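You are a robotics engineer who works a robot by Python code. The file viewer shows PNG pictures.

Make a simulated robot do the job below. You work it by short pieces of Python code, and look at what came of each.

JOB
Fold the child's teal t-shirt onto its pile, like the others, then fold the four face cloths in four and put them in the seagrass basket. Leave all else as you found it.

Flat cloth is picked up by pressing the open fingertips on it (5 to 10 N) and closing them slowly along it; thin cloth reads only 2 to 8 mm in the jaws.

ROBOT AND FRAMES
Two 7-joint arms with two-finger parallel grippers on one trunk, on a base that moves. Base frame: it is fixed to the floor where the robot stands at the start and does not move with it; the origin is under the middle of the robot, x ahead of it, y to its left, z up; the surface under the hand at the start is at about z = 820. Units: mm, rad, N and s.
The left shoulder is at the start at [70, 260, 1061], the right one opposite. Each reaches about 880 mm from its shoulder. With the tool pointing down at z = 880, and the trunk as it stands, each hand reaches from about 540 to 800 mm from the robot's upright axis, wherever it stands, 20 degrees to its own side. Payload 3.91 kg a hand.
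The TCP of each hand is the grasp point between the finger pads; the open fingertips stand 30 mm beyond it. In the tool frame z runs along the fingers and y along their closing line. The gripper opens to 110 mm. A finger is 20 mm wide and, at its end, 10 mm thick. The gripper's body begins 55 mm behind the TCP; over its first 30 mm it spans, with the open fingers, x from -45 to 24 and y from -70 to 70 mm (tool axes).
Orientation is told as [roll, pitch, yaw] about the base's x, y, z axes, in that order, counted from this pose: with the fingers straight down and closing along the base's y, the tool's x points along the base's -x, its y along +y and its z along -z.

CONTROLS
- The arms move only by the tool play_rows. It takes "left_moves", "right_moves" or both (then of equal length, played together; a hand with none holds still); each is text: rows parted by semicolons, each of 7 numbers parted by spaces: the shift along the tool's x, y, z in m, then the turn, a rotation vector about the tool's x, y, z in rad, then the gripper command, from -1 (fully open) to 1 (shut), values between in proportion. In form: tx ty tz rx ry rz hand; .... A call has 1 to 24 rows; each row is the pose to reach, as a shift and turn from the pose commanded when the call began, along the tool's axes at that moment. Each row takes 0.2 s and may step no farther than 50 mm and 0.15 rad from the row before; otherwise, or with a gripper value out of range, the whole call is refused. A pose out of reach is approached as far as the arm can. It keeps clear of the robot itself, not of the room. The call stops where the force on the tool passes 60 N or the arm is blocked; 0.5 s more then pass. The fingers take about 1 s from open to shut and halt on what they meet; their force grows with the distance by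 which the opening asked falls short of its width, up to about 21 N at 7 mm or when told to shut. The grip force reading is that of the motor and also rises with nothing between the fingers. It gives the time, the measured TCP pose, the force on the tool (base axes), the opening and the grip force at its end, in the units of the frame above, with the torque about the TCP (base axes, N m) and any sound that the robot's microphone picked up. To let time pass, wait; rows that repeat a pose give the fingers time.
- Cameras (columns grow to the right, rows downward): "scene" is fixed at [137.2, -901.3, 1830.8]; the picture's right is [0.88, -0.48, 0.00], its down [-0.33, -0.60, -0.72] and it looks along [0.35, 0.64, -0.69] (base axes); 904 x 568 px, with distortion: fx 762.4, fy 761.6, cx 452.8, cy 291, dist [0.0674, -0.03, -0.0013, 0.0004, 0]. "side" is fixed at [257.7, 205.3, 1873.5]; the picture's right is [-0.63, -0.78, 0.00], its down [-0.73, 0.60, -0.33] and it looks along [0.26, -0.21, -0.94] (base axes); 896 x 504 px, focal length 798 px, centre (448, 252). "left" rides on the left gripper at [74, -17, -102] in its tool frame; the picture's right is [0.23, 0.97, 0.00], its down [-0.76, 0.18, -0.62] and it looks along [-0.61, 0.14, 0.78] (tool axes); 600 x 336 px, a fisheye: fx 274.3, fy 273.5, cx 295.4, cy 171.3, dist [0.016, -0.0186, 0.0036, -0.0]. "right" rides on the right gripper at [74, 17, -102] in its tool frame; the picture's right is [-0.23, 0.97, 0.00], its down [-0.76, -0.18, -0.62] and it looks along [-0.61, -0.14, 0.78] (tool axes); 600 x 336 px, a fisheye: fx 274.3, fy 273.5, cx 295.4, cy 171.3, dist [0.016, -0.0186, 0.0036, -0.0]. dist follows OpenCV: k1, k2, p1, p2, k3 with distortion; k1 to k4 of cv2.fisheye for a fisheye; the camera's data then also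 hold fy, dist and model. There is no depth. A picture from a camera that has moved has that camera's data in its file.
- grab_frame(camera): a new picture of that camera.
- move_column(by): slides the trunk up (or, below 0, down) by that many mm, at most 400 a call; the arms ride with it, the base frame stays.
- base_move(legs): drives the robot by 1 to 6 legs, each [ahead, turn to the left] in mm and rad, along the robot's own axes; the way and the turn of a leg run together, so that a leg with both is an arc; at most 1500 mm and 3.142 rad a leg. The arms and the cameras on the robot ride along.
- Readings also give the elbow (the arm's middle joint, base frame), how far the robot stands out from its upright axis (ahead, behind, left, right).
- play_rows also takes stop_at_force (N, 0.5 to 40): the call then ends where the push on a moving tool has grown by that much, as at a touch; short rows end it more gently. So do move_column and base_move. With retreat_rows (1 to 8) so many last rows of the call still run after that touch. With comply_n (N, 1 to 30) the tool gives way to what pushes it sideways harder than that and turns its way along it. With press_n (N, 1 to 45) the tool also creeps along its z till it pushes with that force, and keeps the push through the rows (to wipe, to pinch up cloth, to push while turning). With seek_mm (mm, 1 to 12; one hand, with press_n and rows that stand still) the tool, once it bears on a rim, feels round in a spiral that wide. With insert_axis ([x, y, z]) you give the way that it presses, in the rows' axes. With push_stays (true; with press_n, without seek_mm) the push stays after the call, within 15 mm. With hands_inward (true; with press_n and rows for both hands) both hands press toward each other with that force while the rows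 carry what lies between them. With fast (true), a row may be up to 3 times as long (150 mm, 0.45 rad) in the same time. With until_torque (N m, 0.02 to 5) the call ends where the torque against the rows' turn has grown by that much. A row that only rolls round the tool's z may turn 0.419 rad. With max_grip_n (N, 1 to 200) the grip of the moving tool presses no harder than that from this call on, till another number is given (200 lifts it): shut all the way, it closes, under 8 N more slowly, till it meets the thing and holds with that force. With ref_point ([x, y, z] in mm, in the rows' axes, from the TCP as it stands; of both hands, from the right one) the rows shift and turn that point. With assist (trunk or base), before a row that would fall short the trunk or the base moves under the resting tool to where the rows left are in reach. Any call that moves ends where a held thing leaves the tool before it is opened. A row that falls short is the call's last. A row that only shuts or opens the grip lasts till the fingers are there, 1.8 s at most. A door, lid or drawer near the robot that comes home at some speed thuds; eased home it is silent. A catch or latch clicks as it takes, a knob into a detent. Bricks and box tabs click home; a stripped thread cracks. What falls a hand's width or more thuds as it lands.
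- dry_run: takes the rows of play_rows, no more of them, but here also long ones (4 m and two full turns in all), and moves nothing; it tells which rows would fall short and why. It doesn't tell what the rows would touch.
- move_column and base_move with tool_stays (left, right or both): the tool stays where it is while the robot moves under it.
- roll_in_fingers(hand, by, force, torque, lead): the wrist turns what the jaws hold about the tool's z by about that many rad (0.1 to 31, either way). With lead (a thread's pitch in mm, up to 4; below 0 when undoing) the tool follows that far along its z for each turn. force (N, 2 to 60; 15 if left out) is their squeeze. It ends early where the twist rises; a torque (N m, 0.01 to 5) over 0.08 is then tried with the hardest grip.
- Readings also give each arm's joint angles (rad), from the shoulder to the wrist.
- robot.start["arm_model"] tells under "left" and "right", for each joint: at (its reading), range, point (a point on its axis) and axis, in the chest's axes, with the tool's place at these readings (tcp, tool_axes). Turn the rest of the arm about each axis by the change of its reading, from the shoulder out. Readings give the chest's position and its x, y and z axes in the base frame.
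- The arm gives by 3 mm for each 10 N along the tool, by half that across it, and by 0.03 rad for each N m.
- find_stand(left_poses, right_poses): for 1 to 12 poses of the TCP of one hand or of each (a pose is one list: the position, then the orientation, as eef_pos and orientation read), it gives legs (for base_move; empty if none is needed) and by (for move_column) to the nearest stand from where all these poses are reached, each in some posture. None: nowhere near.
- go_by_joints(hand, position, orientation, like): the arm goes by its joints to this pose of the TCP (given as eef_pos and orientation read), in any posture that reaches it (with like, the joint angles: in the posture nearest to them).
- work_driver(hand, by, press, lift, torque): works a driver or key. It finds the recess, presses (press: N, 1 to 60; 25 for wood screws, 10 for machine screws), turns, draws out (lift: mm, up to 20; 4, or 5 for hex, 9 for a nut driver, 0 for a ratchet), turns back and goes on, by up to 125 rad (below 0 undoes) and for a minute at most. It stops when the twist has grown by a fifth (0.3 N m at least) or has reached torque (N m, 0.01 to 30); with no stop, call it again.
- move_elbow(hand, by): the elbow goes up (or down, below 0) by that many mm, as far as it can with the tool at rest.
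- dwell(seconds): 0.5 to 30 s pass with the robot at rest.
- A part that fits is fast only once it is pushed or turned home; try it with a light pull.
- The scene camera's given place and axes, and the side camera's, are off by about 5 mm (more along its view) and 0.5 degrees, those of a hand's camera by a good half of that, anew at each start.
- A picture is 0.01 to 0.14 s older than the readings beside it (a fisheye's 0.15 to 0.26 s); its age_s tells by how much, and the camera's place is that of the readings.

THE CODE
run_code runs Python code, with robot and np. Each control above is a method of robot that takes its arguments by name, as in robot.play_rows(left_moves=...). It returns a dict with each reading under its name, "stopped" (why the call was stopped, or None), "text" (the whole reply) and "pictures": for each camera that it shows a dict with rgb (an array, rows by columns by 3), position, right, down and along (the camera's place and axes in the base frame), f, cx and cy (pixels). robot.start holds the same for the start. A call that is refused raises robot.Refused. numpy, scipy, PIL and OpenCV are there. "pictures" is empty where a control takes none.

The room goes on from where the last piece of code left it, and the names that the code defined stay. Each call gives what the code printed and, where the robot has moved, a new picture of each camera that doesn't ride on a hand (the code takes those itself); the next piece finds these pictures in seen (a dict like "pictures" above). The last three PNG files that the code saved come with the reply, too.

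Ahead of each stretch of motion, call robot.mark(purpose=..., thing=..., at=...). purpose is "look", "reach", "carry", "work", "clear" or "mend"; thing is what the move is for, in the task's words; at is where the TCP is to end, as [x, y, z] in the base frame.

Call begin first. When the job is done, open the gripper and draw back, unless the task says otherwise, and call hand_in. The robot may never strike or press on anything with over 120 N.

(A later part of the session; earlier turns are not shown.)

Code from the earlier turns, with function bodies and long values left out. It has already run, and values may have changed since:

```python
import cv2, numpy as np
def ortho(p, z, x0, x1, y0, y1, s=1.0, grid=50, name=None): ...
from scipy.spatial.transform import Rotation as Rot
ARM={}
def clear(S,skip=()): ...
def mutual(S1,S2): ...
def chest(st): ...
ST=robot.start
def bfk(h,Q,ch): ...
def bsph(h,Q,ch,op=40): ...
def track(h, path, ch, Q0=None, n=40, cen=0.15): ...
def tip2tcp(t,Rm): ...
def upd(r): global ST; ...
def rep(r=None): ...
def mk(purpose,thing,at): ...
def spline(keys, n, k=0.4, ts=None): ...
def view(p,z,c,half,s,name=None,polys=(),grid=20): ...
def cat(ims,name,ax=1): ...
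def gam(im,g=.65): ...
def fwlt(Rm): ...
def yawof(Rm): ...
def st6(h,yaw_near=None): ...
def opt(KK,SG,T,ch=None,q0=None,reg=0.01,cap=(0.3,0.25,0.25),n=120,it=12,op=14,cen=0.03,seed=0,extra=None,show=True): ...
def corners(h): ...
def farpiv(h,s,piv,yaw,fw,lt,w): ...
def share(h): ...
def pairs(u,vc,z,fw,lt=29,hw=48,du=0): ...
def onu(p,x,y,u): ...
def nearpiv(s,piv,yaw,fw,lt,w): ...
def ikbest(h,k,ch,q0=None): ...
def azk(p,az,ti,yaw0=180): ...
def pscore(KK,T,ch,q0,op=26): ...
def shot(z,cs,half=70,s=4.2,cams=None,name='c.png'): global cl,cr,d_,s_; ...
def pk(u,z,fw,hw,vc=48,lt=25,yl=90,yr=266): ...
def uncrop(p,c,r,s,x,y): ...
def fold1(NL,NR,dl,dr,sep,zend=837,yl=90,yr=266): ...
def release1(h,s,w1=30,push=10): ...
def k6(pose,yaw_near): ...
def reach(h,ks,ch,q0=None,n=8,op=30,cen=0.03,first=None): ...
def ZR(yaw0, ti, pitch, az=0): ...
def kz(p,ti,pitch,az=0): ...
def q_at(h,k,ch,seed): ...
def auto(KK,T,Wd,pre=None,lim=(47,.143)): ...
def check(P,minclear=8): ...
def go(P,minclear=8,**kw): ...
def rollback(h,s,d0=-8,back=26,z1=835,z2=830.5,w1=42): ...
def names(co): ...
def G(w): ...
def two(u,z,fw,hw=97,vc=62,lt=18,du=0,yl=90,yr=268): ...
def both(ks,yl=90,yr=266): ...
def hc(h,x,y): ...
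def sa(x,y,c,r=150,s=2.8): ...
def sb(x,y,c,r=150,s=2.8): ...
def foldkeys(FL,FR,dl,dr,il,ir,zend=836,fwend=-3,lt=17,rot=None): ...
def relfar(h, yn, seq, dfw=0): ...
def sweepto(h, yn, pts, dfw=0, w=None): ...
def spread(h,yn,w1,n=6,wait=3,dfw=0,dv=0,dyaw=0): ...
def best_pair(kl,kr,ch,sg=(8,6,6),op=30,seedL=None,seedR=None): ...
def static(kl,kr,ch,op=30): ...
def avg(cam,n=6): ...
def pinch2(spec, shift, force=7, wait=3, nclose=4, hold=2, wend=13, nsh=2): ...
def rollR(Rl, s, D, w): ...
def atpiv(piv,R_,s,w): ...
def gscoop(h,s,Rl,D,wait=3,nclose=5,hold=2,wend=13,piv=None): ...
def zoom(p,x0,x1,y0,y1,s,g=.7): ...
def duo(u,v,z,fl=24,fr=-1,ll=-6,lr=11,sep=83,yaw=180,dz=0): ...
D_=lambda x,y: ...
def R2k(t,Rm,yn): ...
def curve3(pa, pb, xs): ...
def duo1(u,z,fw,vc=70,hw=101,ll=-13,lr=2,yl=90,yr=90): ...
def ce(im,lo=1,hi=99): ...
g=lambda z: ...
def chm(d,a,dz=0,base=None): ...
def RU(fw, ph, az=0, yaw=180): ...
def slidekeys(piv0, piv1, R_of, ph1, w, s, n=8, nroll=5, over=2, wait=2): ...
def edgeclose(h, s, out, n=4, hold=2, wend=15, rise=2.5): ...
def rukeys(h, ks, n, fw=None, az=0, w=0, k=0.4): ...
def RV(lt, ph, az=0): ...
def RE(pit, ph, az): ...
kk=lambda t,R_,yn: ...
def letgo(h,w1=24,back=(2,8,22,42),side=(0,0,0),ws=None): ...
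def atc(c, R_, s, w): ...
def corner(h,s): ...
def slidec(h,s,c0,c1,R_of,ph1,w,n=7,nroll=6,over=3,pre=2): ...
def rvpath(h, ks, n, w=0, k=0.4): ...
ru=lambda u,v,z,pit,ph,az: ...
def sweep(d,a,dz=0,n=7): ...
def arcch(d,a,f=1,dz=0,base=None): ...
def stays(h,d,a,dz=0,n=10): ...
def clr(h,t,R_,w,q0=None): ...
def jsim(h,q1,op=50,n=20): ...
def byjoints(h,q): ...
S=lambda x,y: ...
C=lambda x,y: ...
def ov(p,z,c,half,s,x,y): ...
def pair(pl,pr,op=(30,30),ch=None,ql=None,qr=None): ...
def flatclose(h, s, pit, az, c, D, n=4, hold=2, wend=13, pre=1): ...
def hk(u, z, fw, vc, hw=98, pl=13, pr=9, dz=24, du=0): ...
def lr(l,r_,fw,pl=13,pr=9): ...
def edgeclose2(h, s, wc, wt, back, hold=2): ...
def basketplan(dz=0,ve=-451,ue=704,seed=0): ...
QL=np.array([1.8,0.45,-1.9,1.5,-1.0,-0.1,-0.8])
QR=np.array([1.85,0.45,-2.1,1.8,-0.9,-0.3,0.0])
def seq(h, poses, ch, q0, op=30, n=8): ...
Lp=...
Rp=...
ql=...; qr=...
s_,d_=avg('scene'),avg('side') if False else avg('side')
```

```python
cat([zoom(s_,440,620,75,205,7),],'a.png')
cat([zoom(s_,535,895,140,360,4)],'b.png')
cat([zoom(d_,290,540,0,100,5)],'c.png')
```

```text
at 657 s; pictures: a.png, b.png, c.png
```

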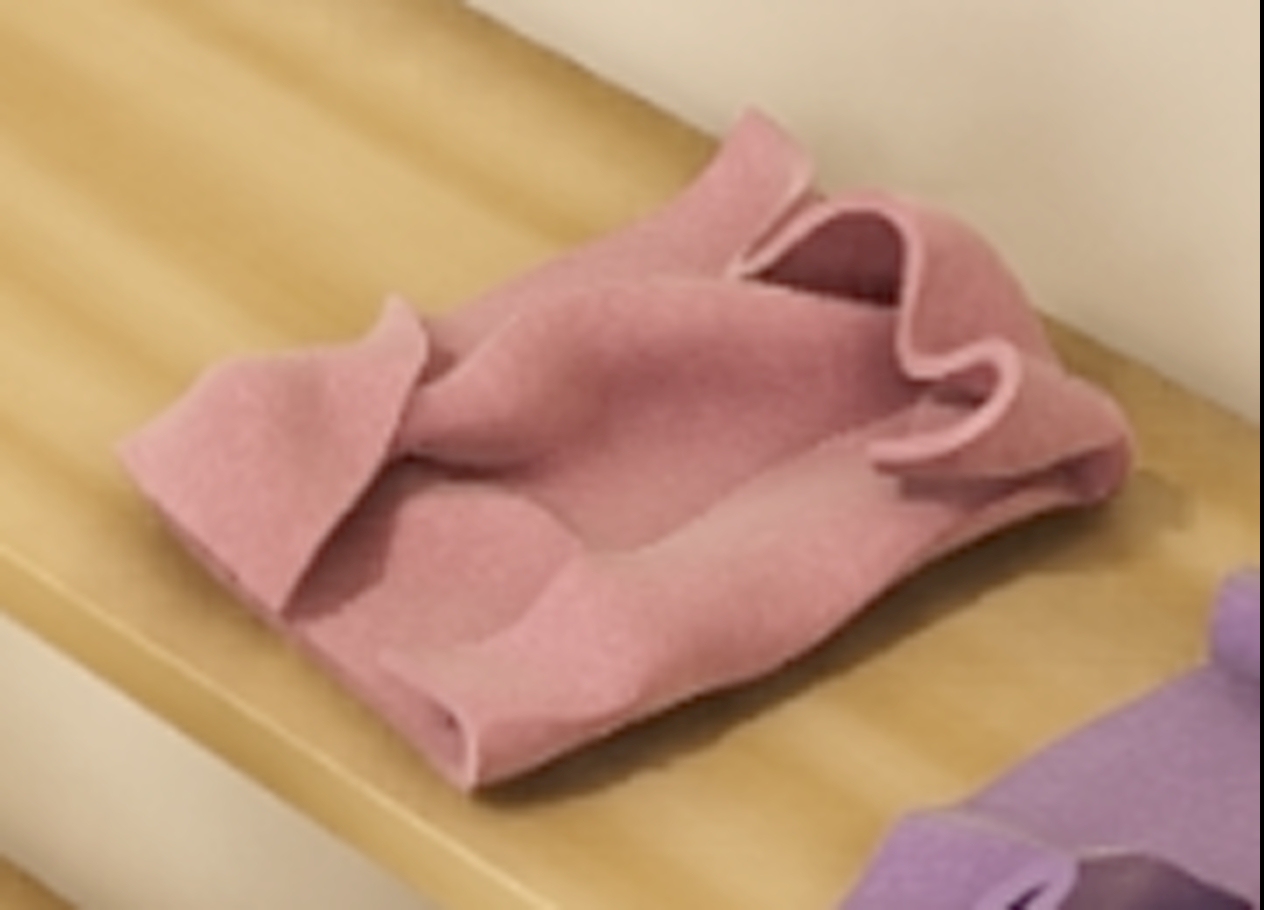

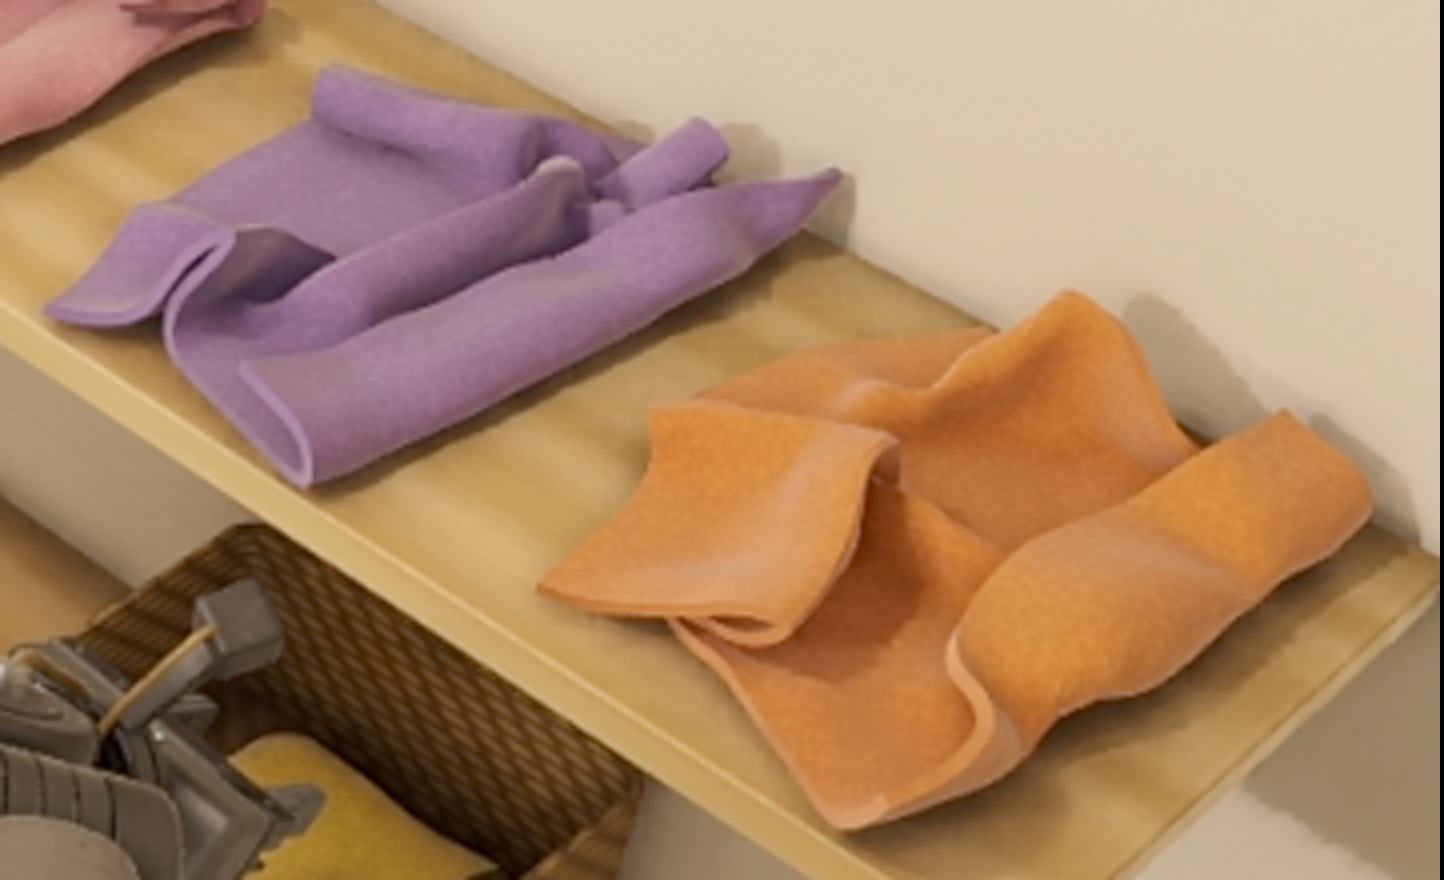

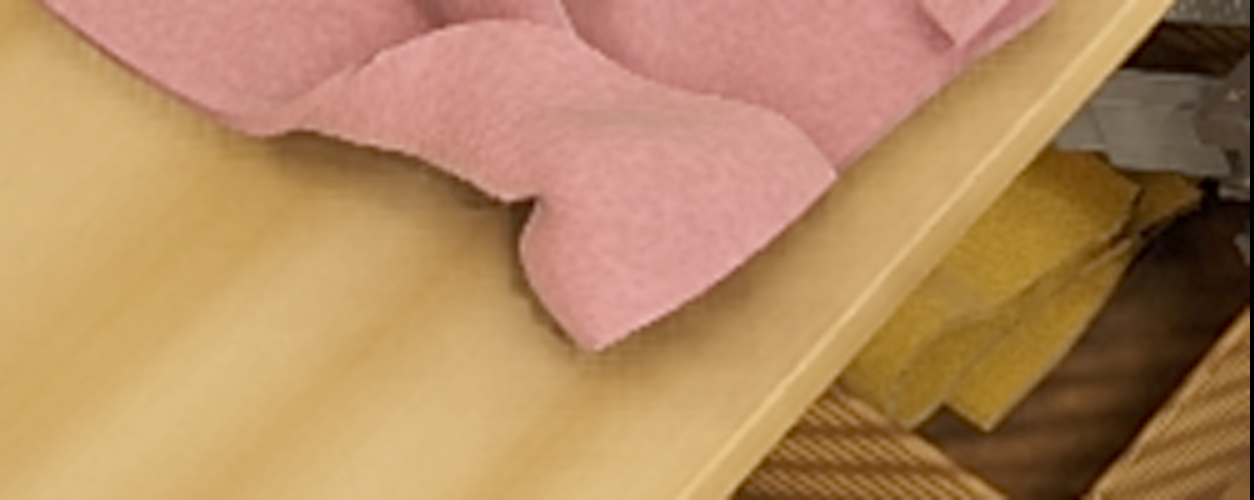

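```python
print(np.round(ARM['left']['rng'],2).tolist()); print(np.round(ARM['right']['rng'],2).tolist())
CH0=chest(ST).copy()
# lay-down feasibility with outward cameras
def layposes(h,az,pit,vc=102,hw=98):
    s=1 if h=='left' else -1; out=[]
    for u,z,fw in [(345,1088,12),(427,1004,12),(473,940,12),(440,915,14),(402,880,24),(370,840,31)]:
        # jaws closing along u when |az|=90
        R_=Rot.from_euler('y',-fw,degrees=True).as_matrix()@RU(pit,0,az)
        out.append(((u,vc+s*hw,z),R_))
    return out
for h,az,pit in [('left',-90,13),('left',90,-13),('left',90,-30),('left',90,-40),('left',60,-30),('left',45,-20),('left',30,-10),('right',90,9),('right',-90,-13),('right',-90,-30),('right',-60,-30),('right',-45,-20)]:
    for ch_ in (CH0,chm(60,-10,-40,CH0)):
        o,qs=seq(h,layposes(h,az,pit),ch_,QL if h=='left' else QR)
        print(h,az,pit,o,qs[-1].round(2))
```

```text
[[-1.15, 2.97], [-0.4, 2.57], [-2.57, 2.57], [0.03, 2.51], [-1.47, 1.47], [-2.01, 2.01], [-3.0, 3.0]]
[[-1.15, 2.97], [-0.4, 2.57], [-2.57, 2.57], [0.03, 2.51], [-1.47, 1.47], [-2.01, 2.01], [-3.0, 3.0]]
left -90 13 [(0.52, 0, 154), (0.45, 0, 143), (0.39, 0, 121), (0.4, 0, 126), (0.45, 0, 106), (0.39, 0, 55)] [ 1.48  0.53 -2.12  1.68 -0.41 -0.28 -2.61]
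left -90 13 [(0.37, 0, 193), (0.41, 0, 144), (0.47, 0, 121), (0.47, 0, 126), (0.47, 0, 106), (0.4, 0, 55)] [ 1.52  0.9  -2.1   2.11 -0.49 -0.53 -2.54]
left 90 -13 [(0.3, 0, 163), (0.36, 0, 147), (0.48, 0, 134), (0.53, 0, 135), (0.58, 0, 110), (0.57, 0, 59)] [ 1.41  0.56 -1.99  1.67 -0.49 -0.3   0.48]
left 90 -13 [(0.26, 0, 197), (0.32, 0, 152), (0.46, 0, 150), (0.54, 0, 158), (0.5, 0, 110), (0.4, 0, 59)] [ 1.48  0.91 -2.04  2.11 -0.52 -0.53  0.6 ]
left 90 -30 [(0.33, 0, 180), (0.38, 0, 158), (0.49, 0, 136), (0.58, 0, 138), (0.64, 0, 99), (0.77, 0, 49)] [ 1.26  0.64 -1.79  1.49 -0.48  0.11  0.24]
left 90 -30 [(0.31, 0, 210), (0.35, 0, 178), (0.48, 0, 174), (0.57, 0, 146), (0.64, 0, 99), (0.55, 0, 49)] [ 1.3   1.04 -1.84  1.96 -0.42 -0.1   0.34]
left 90 -40 [(0.34, 0, 183), (0.39, 0, 158), (0.46, 0, 130), (0.51, 0, 131), (0.63, 0, 89), (0.8, 0, 39)] [ 1.19  0.63 -1.69  1.33 -0.53  0.37  0.12]
left 90 -40 [(0.37, 0, 214), (0.4, 0, 194), (0.5, 0, 156), (0.58, 0, 131), (0.67, 0, 89), (0.68, 0, 39)] [ 1.18  1.06 -1.72  1.83 -0.41  0.16  0.24]
left 60 -30 [(0.29, 0, 149), (0.27, 0, 125), (0.01, 22, 112), (0.01, 31, 103), (0.28, 0, 113), (0.52, 0, 66)] [ 1.46  0.47 -2.01  1.36 -0.63  0.26 -0.07]
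left 60 -30 [(0.27, 0, 194), (0.33, 0, 150), (0.44, 0, 149), (0.45, 0, 155), (0.5, 0, 113), (0.53, 0, 66)] [ 1.55  0.87 -2.04  1.88 -0.63  0.03  0.06]
left 45 -20 [(0.29, 0, 137), (0.29, 0, 121), (0.01, 13, 104), (0.01, 6, 108), (0.33, 0, 123), (0.49, 0, 75)] [ 1.51  0.42 -2.07  1.49 -0.68  0.   -0.18]
left 45 -20 [(0.27, 0, 177), (0.33, 0, 137), (0.38, 0, 134), (0.39, 0, 137), (0.43, 0, 123), (0.45, 0, 75)] [ 1.63  0.78 -2.11  1.98 -0.71 -0.22 -0.  ]
left 30 -10 [(0.3, 0, 134), (0.35, 0, 123), (0.22, 0, 111), (0.26, 0, 113), (0.43, 0, 123), (0.48, 0, 74)] [ 1.52  0.4  -2.09  1.62 -0.69 -0.28 -0.33]
left 30 -10 [(0.27, 0, 169), (0.33, 0, 133), (0.37, 0, 112), (0.38, 0, 115), (0.41, 0, 123), (0.41, 0, 74)] [ 1.64  0.71 -2.16  2.08 -0.77 -0.49 -0.1 ]
right 90 9 [(0.47, 0, 102), (0.4, 0, 89), (0.35, 0, 76), (0.36, 0, 81), (0.36, 0, 109), (0.3, 0, 58)] [ 1.57 -0.1  -2.25  1.79 -1.16 -0.65 -0.84]
right 90 9 [(0.34, 0, 79), (0.34, 0, 80), (0.35, 0, 75), (0.32, 0, 80), (0.2, 0, 99), (0.07, 0, 58)] [ 1.66 -0.34 -2.19  1.86 -1.23 -0.57 -0.71]
right -90 -13 [(0.34, 0, 116), (0.39, 0, 89), (0.45, 0, 77), (0.45, 0, 82), (0.41, 0, 74), (0.34, 0, 56)] [ 1.54 -0.03 -2.21  1.83 -1.13 -0.75  2.23]
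right -90 -13 [(0.35, 0, 89), (0.4, 0, 89), (0.42, 0, 75), (0.4, 0, 80), (0.26, 0, 74), (0.12, 0, 56)] [ 1.64 -0.28 -2.18  1.91 -1.21 -0.66  2.4 ]
right -90 -30 [(0.31, 0, 153), (0.34, 0, 89), (0.61, 0, 51), (0.64, 0, 55), (0.57, 0, 31), (0.52, 0, 25)] [ 1.33  0.36 -2.05  1.96 -0.54 -1.02  1.41]
right -90 -30 [(0.31, 0, 121), (0.33, 0, 89), (0.55, 0, 53), (0.62, 0, 56), (0.49, 0, 31), (0.47, 0, 25)] [ 1.45  0.07 -2.06  2.05 -0.86 -1.02  1.81]
right -60 -30 [(0.47, 0, 139), (0.49, 0, 66), (0.6, 0, 16), (0.64, 0, 18), (0.59, 0, 47), (0.55, 0, 38)] [ 1.43  0.34 -2.02  1.87 -0.71 -0.61  1.07]
right -60 -30 [(0.47, 0, 130), (0.5, 0, 64), (0.58, 0, 17), (0.63, 0, 19), (0.59, 0, 48), (0.51, 0, 38)] [ 1.53  0.11 -2.02  1.96 -0.82 -0.61  1.26]
right -45 -20 [(0.39, 0, 133), (0.43, 0, 60), (0.48, 0, 28), (0.49, 0, 33), (0.48, 0, 64), (0.44, 0, 75)] [ 1.55  0.13 -2.13  1.79 -0.92 -0.5   1.15]
right -45 -20 [(0.4, 0, 105), (0.44, 0, 60), (0.46, 0, 26), (0.46, 0, 31), (0.4, 0, 67), (0.3, 0, 75)] [ 1.66 -0.1  -2.1   1.87 -0.98 -0.45  1.3 ]
at 657 s; pictures: none, as the robot has not moved
```

```python
def pinkposes(h):
    s=1 if h=='left' else -1
    if h=='left': return [((560,-215,1250),RU(40,0,0)),((598,-226,1192),RU(38,0,0)),((585,-160,1255),RU(20,-25,30)),((520,-130,1300),RU(-20,-20,75)),((440,-130,1300),RU(-32,-12,90))]
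    return [((520,-380,1260),RU(42,0,0)),((598,-272,1192),RU(38,0,0)),((585,-320,1255),RU(20,25,-30)),((520,-330,1300),RU(-20,20,-75)),((440,-330,1300),RU(-32,12,-90))]
QLOW=np.array(ST['right_joint angles'])
for d,a,dz in [(80,-28,110),(80,-28,70),(100,-22,110),(60,-28,110),(120,-15,110),(80,-33,110)]:
    c=arcch(d,a,1,dz); print(d,a,dz,c.round(2))
    for h,q in (('left',QL),('right',QR),('right',QLOW)):
        o,qs=seq(h,pinkposes(h),c,q); print('   ',h,o,qs[1].round(2),qs[-1].round(2))
print({k:v for k,v in ST.items() if 'stand' in k or 'out' in k})
```

```text
80 -28 110 [ -47.64 -138.81 1376.7    -0.09]
    left [(0.23, 0, 74), (0.19, 0, 66), (0.23, 0, 73), (0.36, 0, 115), (0.4, 0, 149)] [ 2.04 -0.22 -2.12  1.42 -1.1  -0.11  0.16] [ 2.05  0.56 -1.61  2.1  -1.    0.19  1.75]
    right [(0.35, 0, 152), (0.39, 0, 66), (0.46, 0, 73), (0.38, 0, 136), (0.39, 0, 172)] [ 2.03  0.16 -2.09  1.73 -1.   -0.28 -0.11] [ 2.05  0.79 -1.67  2.01 -1.01  0.42  1.3 ]
    right [(0.32, 0, 155), (0.36, 0, 66), (0.43, 0, 73), (0.36, 0, 136), (0.37, 0, 173)] [ 2.    0.18 -2.05  1.73 -1.03 -0.3  -0.12] [ 2.04  0.79 -1.64  2.01 -1.03  0.42  1.3 ]
80 -28 70 [ -47.64 -138.81 1336.7    -0.09]
    left [(0.24, 0, 71), (0.19, 0, 66), (0.24, 0, 73), (0.35, 0, 110), (0.37, 0, 144)] [ 2.12 -0.21 -2.11  1.42 -1.1  -0.03  0.15] [ 2.13  0.55 -1.59  2.05 -1.02  0.29  1.76]
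    right [(0.37, 0, 151), (0.4, 0, 66), (0.44, 0, 73), (0.35, 0, 136), (0.36, 0, 166)] [ 2.11  0.17 -2.08  1.73 -1.01 -0.2  -0.11] [ 2.14  0.77 -1.66  1.96 -1.04  0.51  1.31]
    right [(0.3, 0, 154), (0.35, 0, 66), (0.41, 0, 73), (0.33, 0, 136), (0.34, 0, 167)] [ 2.09  0.18 -2.04  1.72 -1.04 -0.21 -0.12] [ 2.12  0.77 -1.64  1.95 -1.06  0.51  1.31]
100 -22 110 [ -28.67 -130.51 1376.7     0.02]
    left [(0.11, 0, 66), (0.06, 0, 66), (0.11, 0, 73), (0.3, 0, 103), (0.34, 0, 134)] [ 2.01 -0.34 -2.04  1.31 -1.13 -0.11  0.1 ] [ 1.98  0.42 -1.5   2.05 -1.05  0.17  1.73]
    right [(0.16, 0, 159), (0.21, 0, 66), (0.43, 0, 73), (0.42, 0, 136), (0.34, 0, 194)] [ 2.09  0.3  -2.14  1.94 -1.04 -0.34  0.03] [ 2.21  0.98 -1.81  2.18 -0.97  0.42  1.39]
    right [(0.16, 0, 159), (0.21, 0, 66), (0.41, 0, 73), (0.41, 0, 136), (0.34, 0, 194)] [ 2.07  0.31 -2.12  1.94 -1.07 -0.35  0.02] [ 2.2   0.98 -1.8   2.18 -0.98  0.42  1.39]
60 -28 110 [ -67.19 -141.94 1376.7    -0.09]
    left [(0.24, 0, 78), (0.2, 0, 66), (0.24, 0, 73), (0.34, 0, 117), (0.36, 0, 150)] [ 2.01 -0.2  -2.12  1.34 -1.09 -0.11  0.08] [ 2.01  0.56 -1.58  2.03 -1.03  0.2   1.67]
    right [(0.41, 0, 151), (0.42, 0, 66), (0.45, 0, 73), (0.35, 0, 136), (0.35, 0, 168)] [ 2.    0.15 -2.08  1.64 -0.99 -0.26 -0.17] [ 2.01  0.76 -1.64  1.93 -1.05  0.43  1.25]
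    right [(0.32, 0, 155), (0.36, 0, 66), (0.41, 0, 73), (0.32, 0, 136), (0.32, 0, 169)] [ 1.97  0.16 -2.03  1.63 -1.03 -0.28 -0.2 ] [ 2.    0.76 -1.61  1.92 -1.07  0.42  1.25]
120 -15 110 [ -10.6  -119.16 1376.7     0.14]
    left [(0.01, 50, 66), (0.01, 116, 68), (0.01, 5, 73), (0.1, 0, 98), (0.2, 0, 120)] [ 1.88 -0.39 -1.71  1.19 -1.4  -0.32 -0.01] [ 1.88  0.24 -1.35  1.96 -1.16  0.15  1.68]
    right [(0.01, 6, 147), (0.02, 0, 66), (0.28, 0, 73), (0.39, 0, 136), (0.18, 0, 195)] [ 2.21  0.42 -2.31  2.16 -1.02 -0.4   0.19] [ 2.47  1.19 -2.    2.34 -1.01  0.45  1.45]
    right [(0.01, 6, 147), (0.02, 0, 66), (0.28, 0, 73), (0.39, 0, 136), (0.18, 0, 195)] [ 2.21  0.42 -2.31  2.16 -1.02 -0.4   0.19] [ 2.47  1.19 -2.    2.34 -1.01  0.45  1.45]
80 -33 110 [ -47.47 -142.27 1376.7    -0.17]
    left [(0.27, 0, 80), (0.28, 0, 66), (0.33, 0, 73), (0.4, 0, 126), (0.31, 0, 162)] [ 2.08 -0.12 -2.18  1.56 -1.09 -0.13  0.26] [ 2.14  0.67 -1.71  2.2  -0.94  0.18  1.81]
    right [(0.43, 0, 140), (0.44, 0, 66), (0.46, 0, 73), (0.35, 0, 136), (0.36, 0, 158)] [ 2.    0.06 -2.06  1.62 -0.97 -0.25 -0.18] [ 1.98  0.66 -1.59  1.91 -1.05  0.42  1.25]
    right [(0.41, 0, 140), (0.43, 0, 66), (0.45, 0, 73), (0.34, 0, 136), (0.35, 0, 158)] [ 1.99  0.06 -2.04  1.62 -0.98 -0.25 -0.18] [ 1.98  0.66 -1.58  1.91 -1.05  0.42  1.25]
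{"right joints allow a turn about the tool's z of": [6.283, -1.745], 'stands out': [700.0, 280.0, 490.0, 690.0]}
at 657 s; pictures: none, as the robot has not moved
```

```python
KK={'right':[st6('right',180),[575,-438,985,178,55,5],[490,-428,1050,178,50,3],[470,-415,1140,180,46,0]],
    'left':[st6('left',180),[425,255,1075,182,32,0],[415,225,1125,188,38,6],[410,200,1165,196,40,14]]}
P=auto(KK,[3,3,4],{'right':[46,46,44,40],'left':[39,39,39,40]})
check(P)
ch_=chest(ST); qe={}
for h in P:
    Qs,M,Cl,E=track(h,[(tip2tcp(t,Rm),Rm) for t,Rm,w in P[h]],ch_,Q0=ST[h+'_joint angles'],cen=.03); qe[h]=Qs[0,-1]
c1=ch_.copy(); c1[2]+=100
q=qe['right']; t,Rm,_=P['right'][-1]; t=t+[0,0,100]
for f in np.linspace(0,1,7):
    c=arcch(75,-31,f,0,c1); Qs,M,Cl,E=track('right',[(tip2tcp(t,Rm),Rm)],c,Q0=q,cen=.03); q=Qs[0,-1]
    Sr=bsph('right',q[None],c,40)[0]; Sl=bsph('left',qe['left'][None],c,40)[0]
    pts,axs,p,R_=bfk('left',qe['left'][None],c)
    print(round(f,2),q.round(2),M.min().round(2),clear(Sr),clear(Sl),mutual(Sl,Sr),(p[0]+30*R_[0,:,2]).round(),round(yawof(R_[0])),fwlt(R_[0]).round())
```

```text
right 10 rows (np.float64(40.5), np.float64(0.035)) margin 0.01 clear 1 (27, 'shelf/cam') err 16.7 jump 0.83 endq [ 2.62  1.24 -2.36  2.5  -1.46 -0.42 -0.02]
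  left 10 rows (np.float64(21.9), np.float64(0.063)) margin 0.24 clear 9 (197, 'shelf/body') err 0.0 jump 0.11 endq [ 2.08  0.34 -1.85  1.89 -1.22 -0.29 -0.16]
  mutual (447, 'w6/w6')
0.0 [ 2.62  1.24 -2.36  2.5  -1.46 -0.42 -0.02] 0.01 (153, 'shelf/finger') (241, 'shelf/finger') (447, 'w6/w6') [ 410.  200. 1265.] -164 [40. 14.]
0.17 [ 2.65  1.01 -2.56  2.5  -1.2  -0.49  0.03] 0.01 (158, 'shelf/finger') (197, 'shelf/finger') (409, 'w6/w6') [ 451.  155. 1265.] -169 [41. 10.]
0.33 [ 2.57  0.87 -2.52  2.5  -1.1  -0.53  0.06] 0.01 (163, 'shelf/finger') (165, 'shelf/finger') (370, 'body/body') [ 488.  106. 1265.] -174 [41.  5.]
0.5 [ 2.48  0.78 -2.43  2.46 -1.07 -0.53  0.06] 0.05 (163, 'shelf/finger') (148, 'shelf/finger') (328, 'body/body') [ 520.   54. 1265.] -180 [41.  1.]
0.67 [ 2.41  0.69 -2.35  2.43 -1.03 -0.52  0.05] 0.09 (163, 'shelf/finger') (137, 'shelf/finger') (285, 'body/body') [ 548.   -1. 1265.] 175 [41. -4.]
0.83 [ 2.36  0.59 -2.29  2.39 -1.   -0.52  0.03] 0.13 (163, 'shelf/finger') (132, 'shelf/finger') (243, 'body/body') [ 571.  -58. 1265.] 170 [41. -8.]
1.0 [ 2.32  0.5  -2.23  2.34 -0.96 -0.51  0.01] 0.17 (163, 'shelf/finger') (131, 'shelf/body') (200, 'body/body') [ 588. -116. 1265.] 165 [ 40. -12.]
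at 657 s; pictures: none, as the robot has not moved
```

```python
for d,a,dz in [(0,-33,80),(0,-38,80),(30,-33,80),(50,-33,80),(30,-33,110),(30,-38,100),(0,-33,40)]:
    c=arcch(d,a,1,dz); print(d,a,dz,c.round(2))
    for h,q in (('left',QL),('right',QR)):
        o,qs=seq(h,pinkposes(h),c,q); print('   ',h,o,qs[1].round(2))
def simchain(k1,k1l,d,a,dz,stay_col=True,ks2=None):
    KK={'right':[st6('right',180)]+k1,'left':[st6('left',180)]+k1l}
    P=auto(KK,[3]*len(k1),{'right':[46]+[44]*len(k1),'left':[39]*(1+len(k1))}); check(P)
    ch_=chest(ST); qe={}
    for h in P:
        Qs,M,Cl,E=track(h,[(tip2tcp(t,Rm),Rm) for t,Rm,w in P[h]],ch_,Q0=ST[h+'_joint angles'],cen=.03); qe[h]=Qs[0,-1]
    q=qe['right']; t,Rm,_=P['right'][-1]; c1=ch_.copy()
    if stay_col:
        for f in range(4):
            c1[2]+=dz/4; q=track('right',[(tip2tcp(t,Rm),Rm)],c1,Q0=q,cen=.03)[0][0,-1]
    else: c1[2]+=dz; t=t+[0,0,dz]
    for f in np.linspace(0,1,7):
        c=arcch(d,a,f,0,c1); Qs,M,Cl,E=track('right',[(tip2tcp(t,Rm),Rm)],c,Q0=q,cen=.03); q=Qs[0,-1]
        Sr=bsph('right',q[None],c,40)[0]; Sl=bsph('left',qe['left'][None],c,40)[0]
        pts,axs,p,R_=bfk('left',qe['left'][None],c)
        print(round(f,2),q.round(2),M.min().round(2),clear(Sr),clear(Sl),mutual(Sl,Sr),(p[0]+30*R_[0,:,2]).round(),round(yawof(R_[0])),fwlt(R_[0]).round())
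    if ks2:
        print(reach('right',ks2,c,q0=q,first=R2k(t,Rm,180)))
    return P
P=simchain([[590,-430,978,178,52,5],[535,-415,1005,178,42,3]],[[422,245,1100,186,35,4],[410,205,1165,196,40,14]],30,-34,95,True,[[505,-405,1100,180,40,0],[505,-395,1200,180,40,0],[540,-380,1255,180,40,0],[598,-272,1192,180,38,0]])
```

```text
0 -33 80 [-125.85 -151.33 1346.7    -0.17]
    left [(0.26, 0, 90), (0.3, 0, 66), (0.34, 0, 73), (0.28, 0, 127), (0.29, 0, 156)] [ 2.01 -0.08 -2.14  1.23 -1.08 -0.05 -0.07]
    right [(0.48, 0, 131), (0.35, 0, 66), (0.37, 0, 73), (0.18, 0, 118), (0.19, 0, 129)] [ 1.96 -0.05 -2.06  1.19 -0.94 -0.05 -0.43]
0 -38 80 [-125.85 -151.33 1346.7    -0.26]
    left [(0.26, 0, 99), (0.3, 0, 66), (0.36, 0, 73), (0.31, 0, 136), (0.33, 0, 170)] [ 2.05  0.03 -2.19  1.37 -1.09 -0.08  0.02]
    right [(0.52, 0, 118), (0.22, 0, 66), (0.24, 0, 73), (0.14, 0, 101), (0.14, 0, 110)] [ 1.94 -0.18 -2.05  1.04 -0.92  0.01 -0.5 ]
30 -33 80 [ -96.46 -147.94 1346.7    -0.17]
    left [(0.26, 0, 86), (0.31, 0, 66), (0.36, 0, 73), (0.33, 0, 126), (0.35, 0, 158)] [ 2.06 -0.09 -2.16  1.36 -1.08 -0.06  0.06]
    right [(0.46, 0, 134), (0.4, 0, 66), (0.42, 0, 73), (0.24, 0, 124), (0.25, 0, 140)] [ 2.   -0.   -2.05  1.37 -0.96 -0.11 -0.33]
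50 -33 80 [ -76.86 -145.67 1346.7    -0.17]
    left [(0.27, 0, 82), (0.3, 0, 66), (0.35, 0, 73), (0.35, 0, 125), (0.38, 0, 159)] [ 2.09 -0.1  -2.17  1.44 -1.08 -0.06  0.14]
    right [(0.44, 0, 136), (0.43, 0, 66), (0.43, 0, 73), (0.28, 0, 128), (0.28, 0, 145)] [ 2.03  0.03 -2.05  1.47 -0.97 -0.14 -0.27]
30 -33 110 [ -96.46 -147.94 1376.7    -0.17]
    left [(0.26, 0, 89), (0.31, 0, 66), (0.36, 0, 73), (0.34, 0, 130), (0.37, 0, 163)] [ 2.   -0.09 -2.16  1.36 -1.08 -0.12  0.06]
    right [(0.48, 0, 136), (0.4, 0, 66), (0.43, 0, 73), (0.26, 0, 130), (0.27, 0, 146)] [ 1.94  0.   -2.05  1.37 -0.94 -0.17 -0.34]
30 -38 100 [ -96.47 -149.23 1366.7    -0.26]
    left [(0.26, 0, 96), (0.31, 0, 66), (0.37, 0, 73), (0.36, 0, 136), (0.39, 0, 175)] [ 2.06  0.02 -2.21  1.5  -1.08 -0.13  0.15]
    right [(0.51, 0, 123), (0.28, 0, 66), (0.31, 0, 73), (0.21, 0, 114), (0.22, 0, 127)] [ 1.94 -0.12 -2.03  1.24 -0.93 -0.1  -0.4 ]
0 -33 40 [-125.85 -151.33 1306.7    -0.17]
    left [(0.25, 0, 85), (0.3, 0, 66), (0.33, 0, 73), (0.25, 0, 120), (0.27, 0, 149)] [ 2.08 -0.09 -2.15  1.21 -1.09  0.03 -0.08]
    right [(0.46, 0, 127), (0.34, 0, 66), (0.36, 0, 73), (0.15, 0, 108), (0.15, 0, 118)] [ 2.03 -0.06 -2.06  1.17 -0.96  0.03 -0.43]
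  right 6 rows (np.float64(22.2), np.float64(0.072)) margin 0.09 clear 2 (18, 'shelf/cam') err 0.0 jump 0.27 endq [ 0.82  1.31 -0.75  2.2  -1.38 -0.75 -0.47]
  left 6 rows (np.float64(27.7), np.float64(0.08)) margin 0.23 clear 5 (198, 'shelf/body') err 0.0 jump 0.17 endq [ 2.07  0.36 -1.83  1.88 -1.24 -0.29 -0.18]
  mutual (475, 'body/w6')
0.0 [ 0.53  1.31 -0.83  2.08 -0.82 -0.89 -0.86] 0.44 (31, 'shelf/cam') (241, 'shelf/finger') (498, 'body/w6') [ 410.  205. 1260.] -164 [40. 14.]
0.17 [ 0.63  1.14 -0.82  2.02 -0.96 -0.91 -0.9 ] 0.49 (31, 'shelf/cam') (196, 'shelf/finger') (452, 'body/w6') [ 447.  152. 1260.] -170 [41.  9.]
0.33 [ 0.72  0.99 -0.84  1.95 -1.03 -0.93 -0.95] 0.43 (31, 'shelf/cam') (167, 'shelf/finger') (406, 'body/w6') [ 479.   96. 1260.] -175 [41.  5.]
0.5 [ 0.79  0.85 -0.87  1.88 -1.06 -0.94 -1.02] 0.4 (31, 'shelf/cam') (152, 'shelf/finger') (359, 'body/w6') [ 505.   37. 1260.] 179 [41. -0.]
0.67 [ 0.85  0.72 -0.91  1.8  -1.06 -0.94 -1.1 ] 0.41 (31, 'shelf/cam') (141, 'shelf/finger') (312, 'body/w6') [ 525.  -25. 1260.] 173 [41. -5.]
0.83 [ 0.9   0.59 -0.95  1.71 -1.03 -0.94 -1.18] 0.43 (31, 'shelf/cam') (134, 'shelf/finger') (265, 'body/w6') [ 539.  -88. 1260.] 168 [ 41. -10.]
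1.0 [ 0.94  0.47 -0.99  1.63 -0.99 -0.93 -1.27] 0.47 (31, 'shelf/cam') (131, 'shelf/finger') (219, 'body/w6') [ 547. -152. 1260.] 162 [ 40. -15.]
([(0.03, 0, (89, 'shelf/cam')), (0.03, 0, (110, 'shelf/finger')), (0.1, 0, (131, 'shelf/finger')), (0.23, 0, (60, 'shelf/finger'))], array([ 1.85,  0.02, -1.81,  1.3 , -1.12, -0.27, -0.48]))
at 657 s; pictures: none, as the robot has not moved
```

```python
KK={'right':[st6('right',180),[590,-430,972,178,53,5],[530,-420,990,178,44,3]]}
K,Qe=opt(KK,{'right':[[0]*6,[5,15,4,5,4,8],[5,25,6,8,6,12]]},[3,3],op=44,cap=(.5,.28,.25))
P=simchain([list(k) for k in K['right'][1:]],[[422,245,1100,186,35,4],[410,205,1165,196,40,14]],45,-33,95,True,[[505,-405,1100,180,40,0],[505,-395,1200,180,40,0],[540,-380,1255,180,40,0],[598,-272,1192,180,38,0]])
```

```text
score -0.0 [[0.59 0.29]]
right [[649, -440, 950, 178, 56, 6], [589, -430, 971, 178, 54, 6], [530, -420, 991, 178, 44, 5]] endq [ 0.67  1.39 -0.74  2.22 -1.1  -0.8  -0.61]
  right 6 rows (np.float64(21.3), np.float64(0.077)) margin 0.29 clear 1 (29, 'shelf/cam') err 0.0 jump 0.26 endq [ 0.67  1.39 -0.74  2.22 -1.1  -0.8  -0.61]
  left 6 rows (np.float64(27.7), np.float64(0.08)) margin 0.23 clear 5 (198, 'shelf/body') err 0.0 jump 0.17 endq [ 2.07  0.36 -1.83  1.88 -1.24 -0.29 -0.18]
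  mutual (490, 'body/w6')
0.0 [ 0.4   1.35 -0.85  2.08 -0.5  -0.88 -1.04] 0.43 (44, 'shelf/cam') (241, 'shelf/finger') (516, 'body/w6') [ 410.  205. 1260.] -164 [40. 14.]
0.17 [ 0.5   1.2  -0.82  2.04 -0.66 -0.9  -1.08] 0.48 (44, 'shelf/cam') (196, 'shelf/finger') (473, 'body/w6') [ 449.  155. 1260.] -170 [41. 10.]
0.33 [ 0.59  1.06 -0.83  1.99 -0.76 -0.92 -1.12] 0.53 (44, 'shelf/cam') (165, 'shelf/finger') (430, 'body/w6') [ 482.  101. 1260.] -175 [41.  5.]
0.5 [ 0.67  0.92 -0.85  1.93 -0.82 -0.93 -1.18] 0.58 (44, 'shelf/cam') (149, 'shelf/finger') (386, 'body/w6') [ 511.   44. 1260.] 179 [41.  0.]
0.67 [ 0.73  0.8  -0.88  1.87 -0.85 -0.94 -1.23] 0.61 (44, 'shelf/cam') (137, 'shelf/finger') (343, 'body/w6') [ 534.  -15. 1260.] 174 [41. -5.]
0.83 [ 0.78  0.68 -0.92  1.8  -0.86 -0.94 -1.3 ] 0.61 (44, 'shelf/cam') (131, 'shelf/finger') (299, 'body/w6') [ 551.  -77. 1260.] 168 [41. -9.]
1.0 [ 0.83  0.56 -0.96  1.73 -0.85 -0.94 -1.37] 0.62 (44, 'shelf/cam') (128, 'shelf/finger') (256, 'body/w6') [ 562. -139. 1260.] 163 [ 40. -14.]
([(0.03, 0, (89, 'shelf/cam')), (0.03, 0, (110, 'shelf/finger')), (0.12, 0, (131, 'shelf/finger')), (0.24, 0, (60, 'shelf/finger'))], array([ 1.88,  0.06, -1.85,  1.42, -1.12, -0.27, -0.39]))
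at 657 s; pictures: none, as the robot has not moved
```

```python
mk('reach','pink face cloth',(598,-226,1192))
go(P)
assert ST['stopped'] is None
upd(robot.move_column(by=95,tool_stays='right')); rep()
assert ST['stopped'] is None
stays('right',45,-33)
for f in np.linspace(0,1,5):
    c=arcch(45,-33,f); print(clear(bsph('left',np.array(ST['left_joint angles'])[None],c,40)[0]))
```

```text
right 6 rows (np.float64(21.3), np.float64(0.077)) margin 0.29 clear 1 (29, 'shelf/cam') err 0.0 jump 0.26 endq [ 0.67  1.39 -0.74  2.22 -1.1  -0.8  -0.61]
  left 6 rows (np.float64(27.7), np.float64(0.08)) margin 0.23 clear 5 (198, 'shelf/body') err 0.0 jump 0.17 endq [ 2.07  0.36 -1.83  1.88 -1.24 -0.29 -0.18]
  mutual (490, 'body/w6')
t 659.7 stopped None chest [-125.5 -151.3 1266. ] 23.1
  left tip [ 410.1  204.2 1164.8] z [ 0.64  0.19 -0.75] y [ 0.28 -0.96 -0.  ] op 38.6 gf 0.0 F [0.1 0.2 0.1] q [ 2.08  0.36 -1.84  1.89 -1.22 -0.29 -0.17] (198, 'shelf/body')
  right tip [ 531.4 -421.1  989.4] z [ 0.7   0.07 -0.71] y [ 0.   -1.   -0.09] op 45.8 gf 0.1 F [ 0.1 -0.2  0.2] q [ 0.66  1.4  -0.74  2.22 -1.09 -0.8  -0.62] (43, 'shelf/cam')
t 661.8 stopped None chest [-125.7 -151.6 1361.8] 23.1
  left tip [ 409.9  203.4 1259.9] z [ 0.64  0.19 -0.75] y [ 0.28 -0.96 -0.  ] op 38.6 gf 0.0 F [-0.  -0.1 -0.2] q [ 2.08  0.36 -1.84  1.89 -1.22 -0.3  -0.16] (241, 'shelf/finger')
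  right tip [ 531.1 -421.3  989.8] z [ 0.7   0.07 -0.71] y [ 0.   -1.   -0.09] op 45.8 gf 0.1 F [ 0.1 -0.2  0.2] q [ 0.39  1.35 -0.83  2.07 -0.5  -0.88 -1.05] (42, 'shelf/cam')
[(0.47, 0, 43), (0.49, 0, 43), (0.52, 0, 43), (0.55, 0, 43), (0.59, 0, 43), (0.63, 0, 43), (0.61, 0, 43), (0.61, 0, 43), (0.61, 0, 43), (0.62, 0, 43)] [ 0.83  0.56 -0.96  1.73 -0.85 -0.93 -1.38]
(241, 'shelf/finger')
(178, 'shelf/finger')
(150, 'shelf/finger')
(133, 'shelf/finger')
(128, 'shelf/finger')
at 662 s; pictures: scene, side
```

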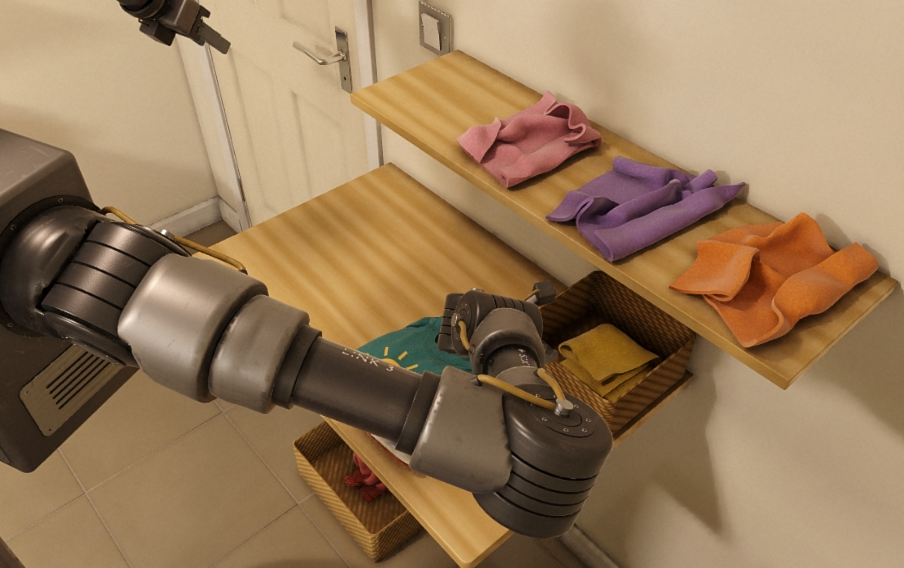

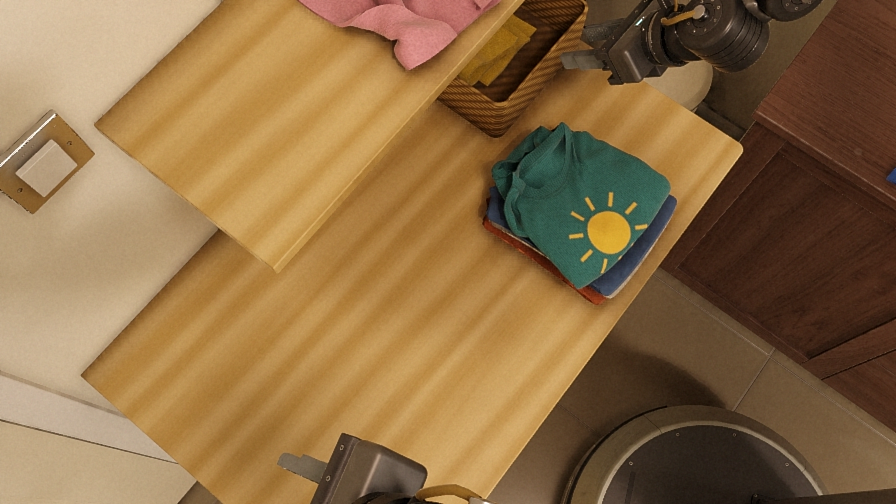

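```python
upd(robot.base_move(legs=[[45,float(np.radians(-33))]],tool_stays='right')); rep()
cl=avg('left'); s_=avg('scene'); d_=avg('side')
cat([gam(cv2.resize(cl['rgb'],None,fx=2.4,fy=2.4,interpolation=cv2.INTER_CUBIC),.8)],'a.png')
cat([gam(view(cl,1192,(630,-240),100,5),.8)],'b.png')
```

```text
t 667.5 stopped None chest [ -81.8 -146.3 1361.8] -9.7
  left tip [ 561.2 -137.4 1260.6] z [ 0.63 -0.19 -0.75] y [-0.28 -0.96 -0.  ] op 38.6 gf 0.1 F [ 0.1  0.2 -0.1] q [ 2.07  0.36 -1.83  1.88 -1.23 -0.29 -0.17] (129, 'shelf/finger')
  right tip [ 532.  -418.5  989.7] z [ 0.7   0.07 -0.71] y [ 0.   -1.   -0.09] op 45.8 gf 0.2 F [ 0.2 -0.2  0.1] q [ 0.83  0.56 -0.96  1.73 -0.85 -0.94 -1.37] (42, 'shelf/cam')
at 668 s; pictures: scene, side, a.png, b.png
```

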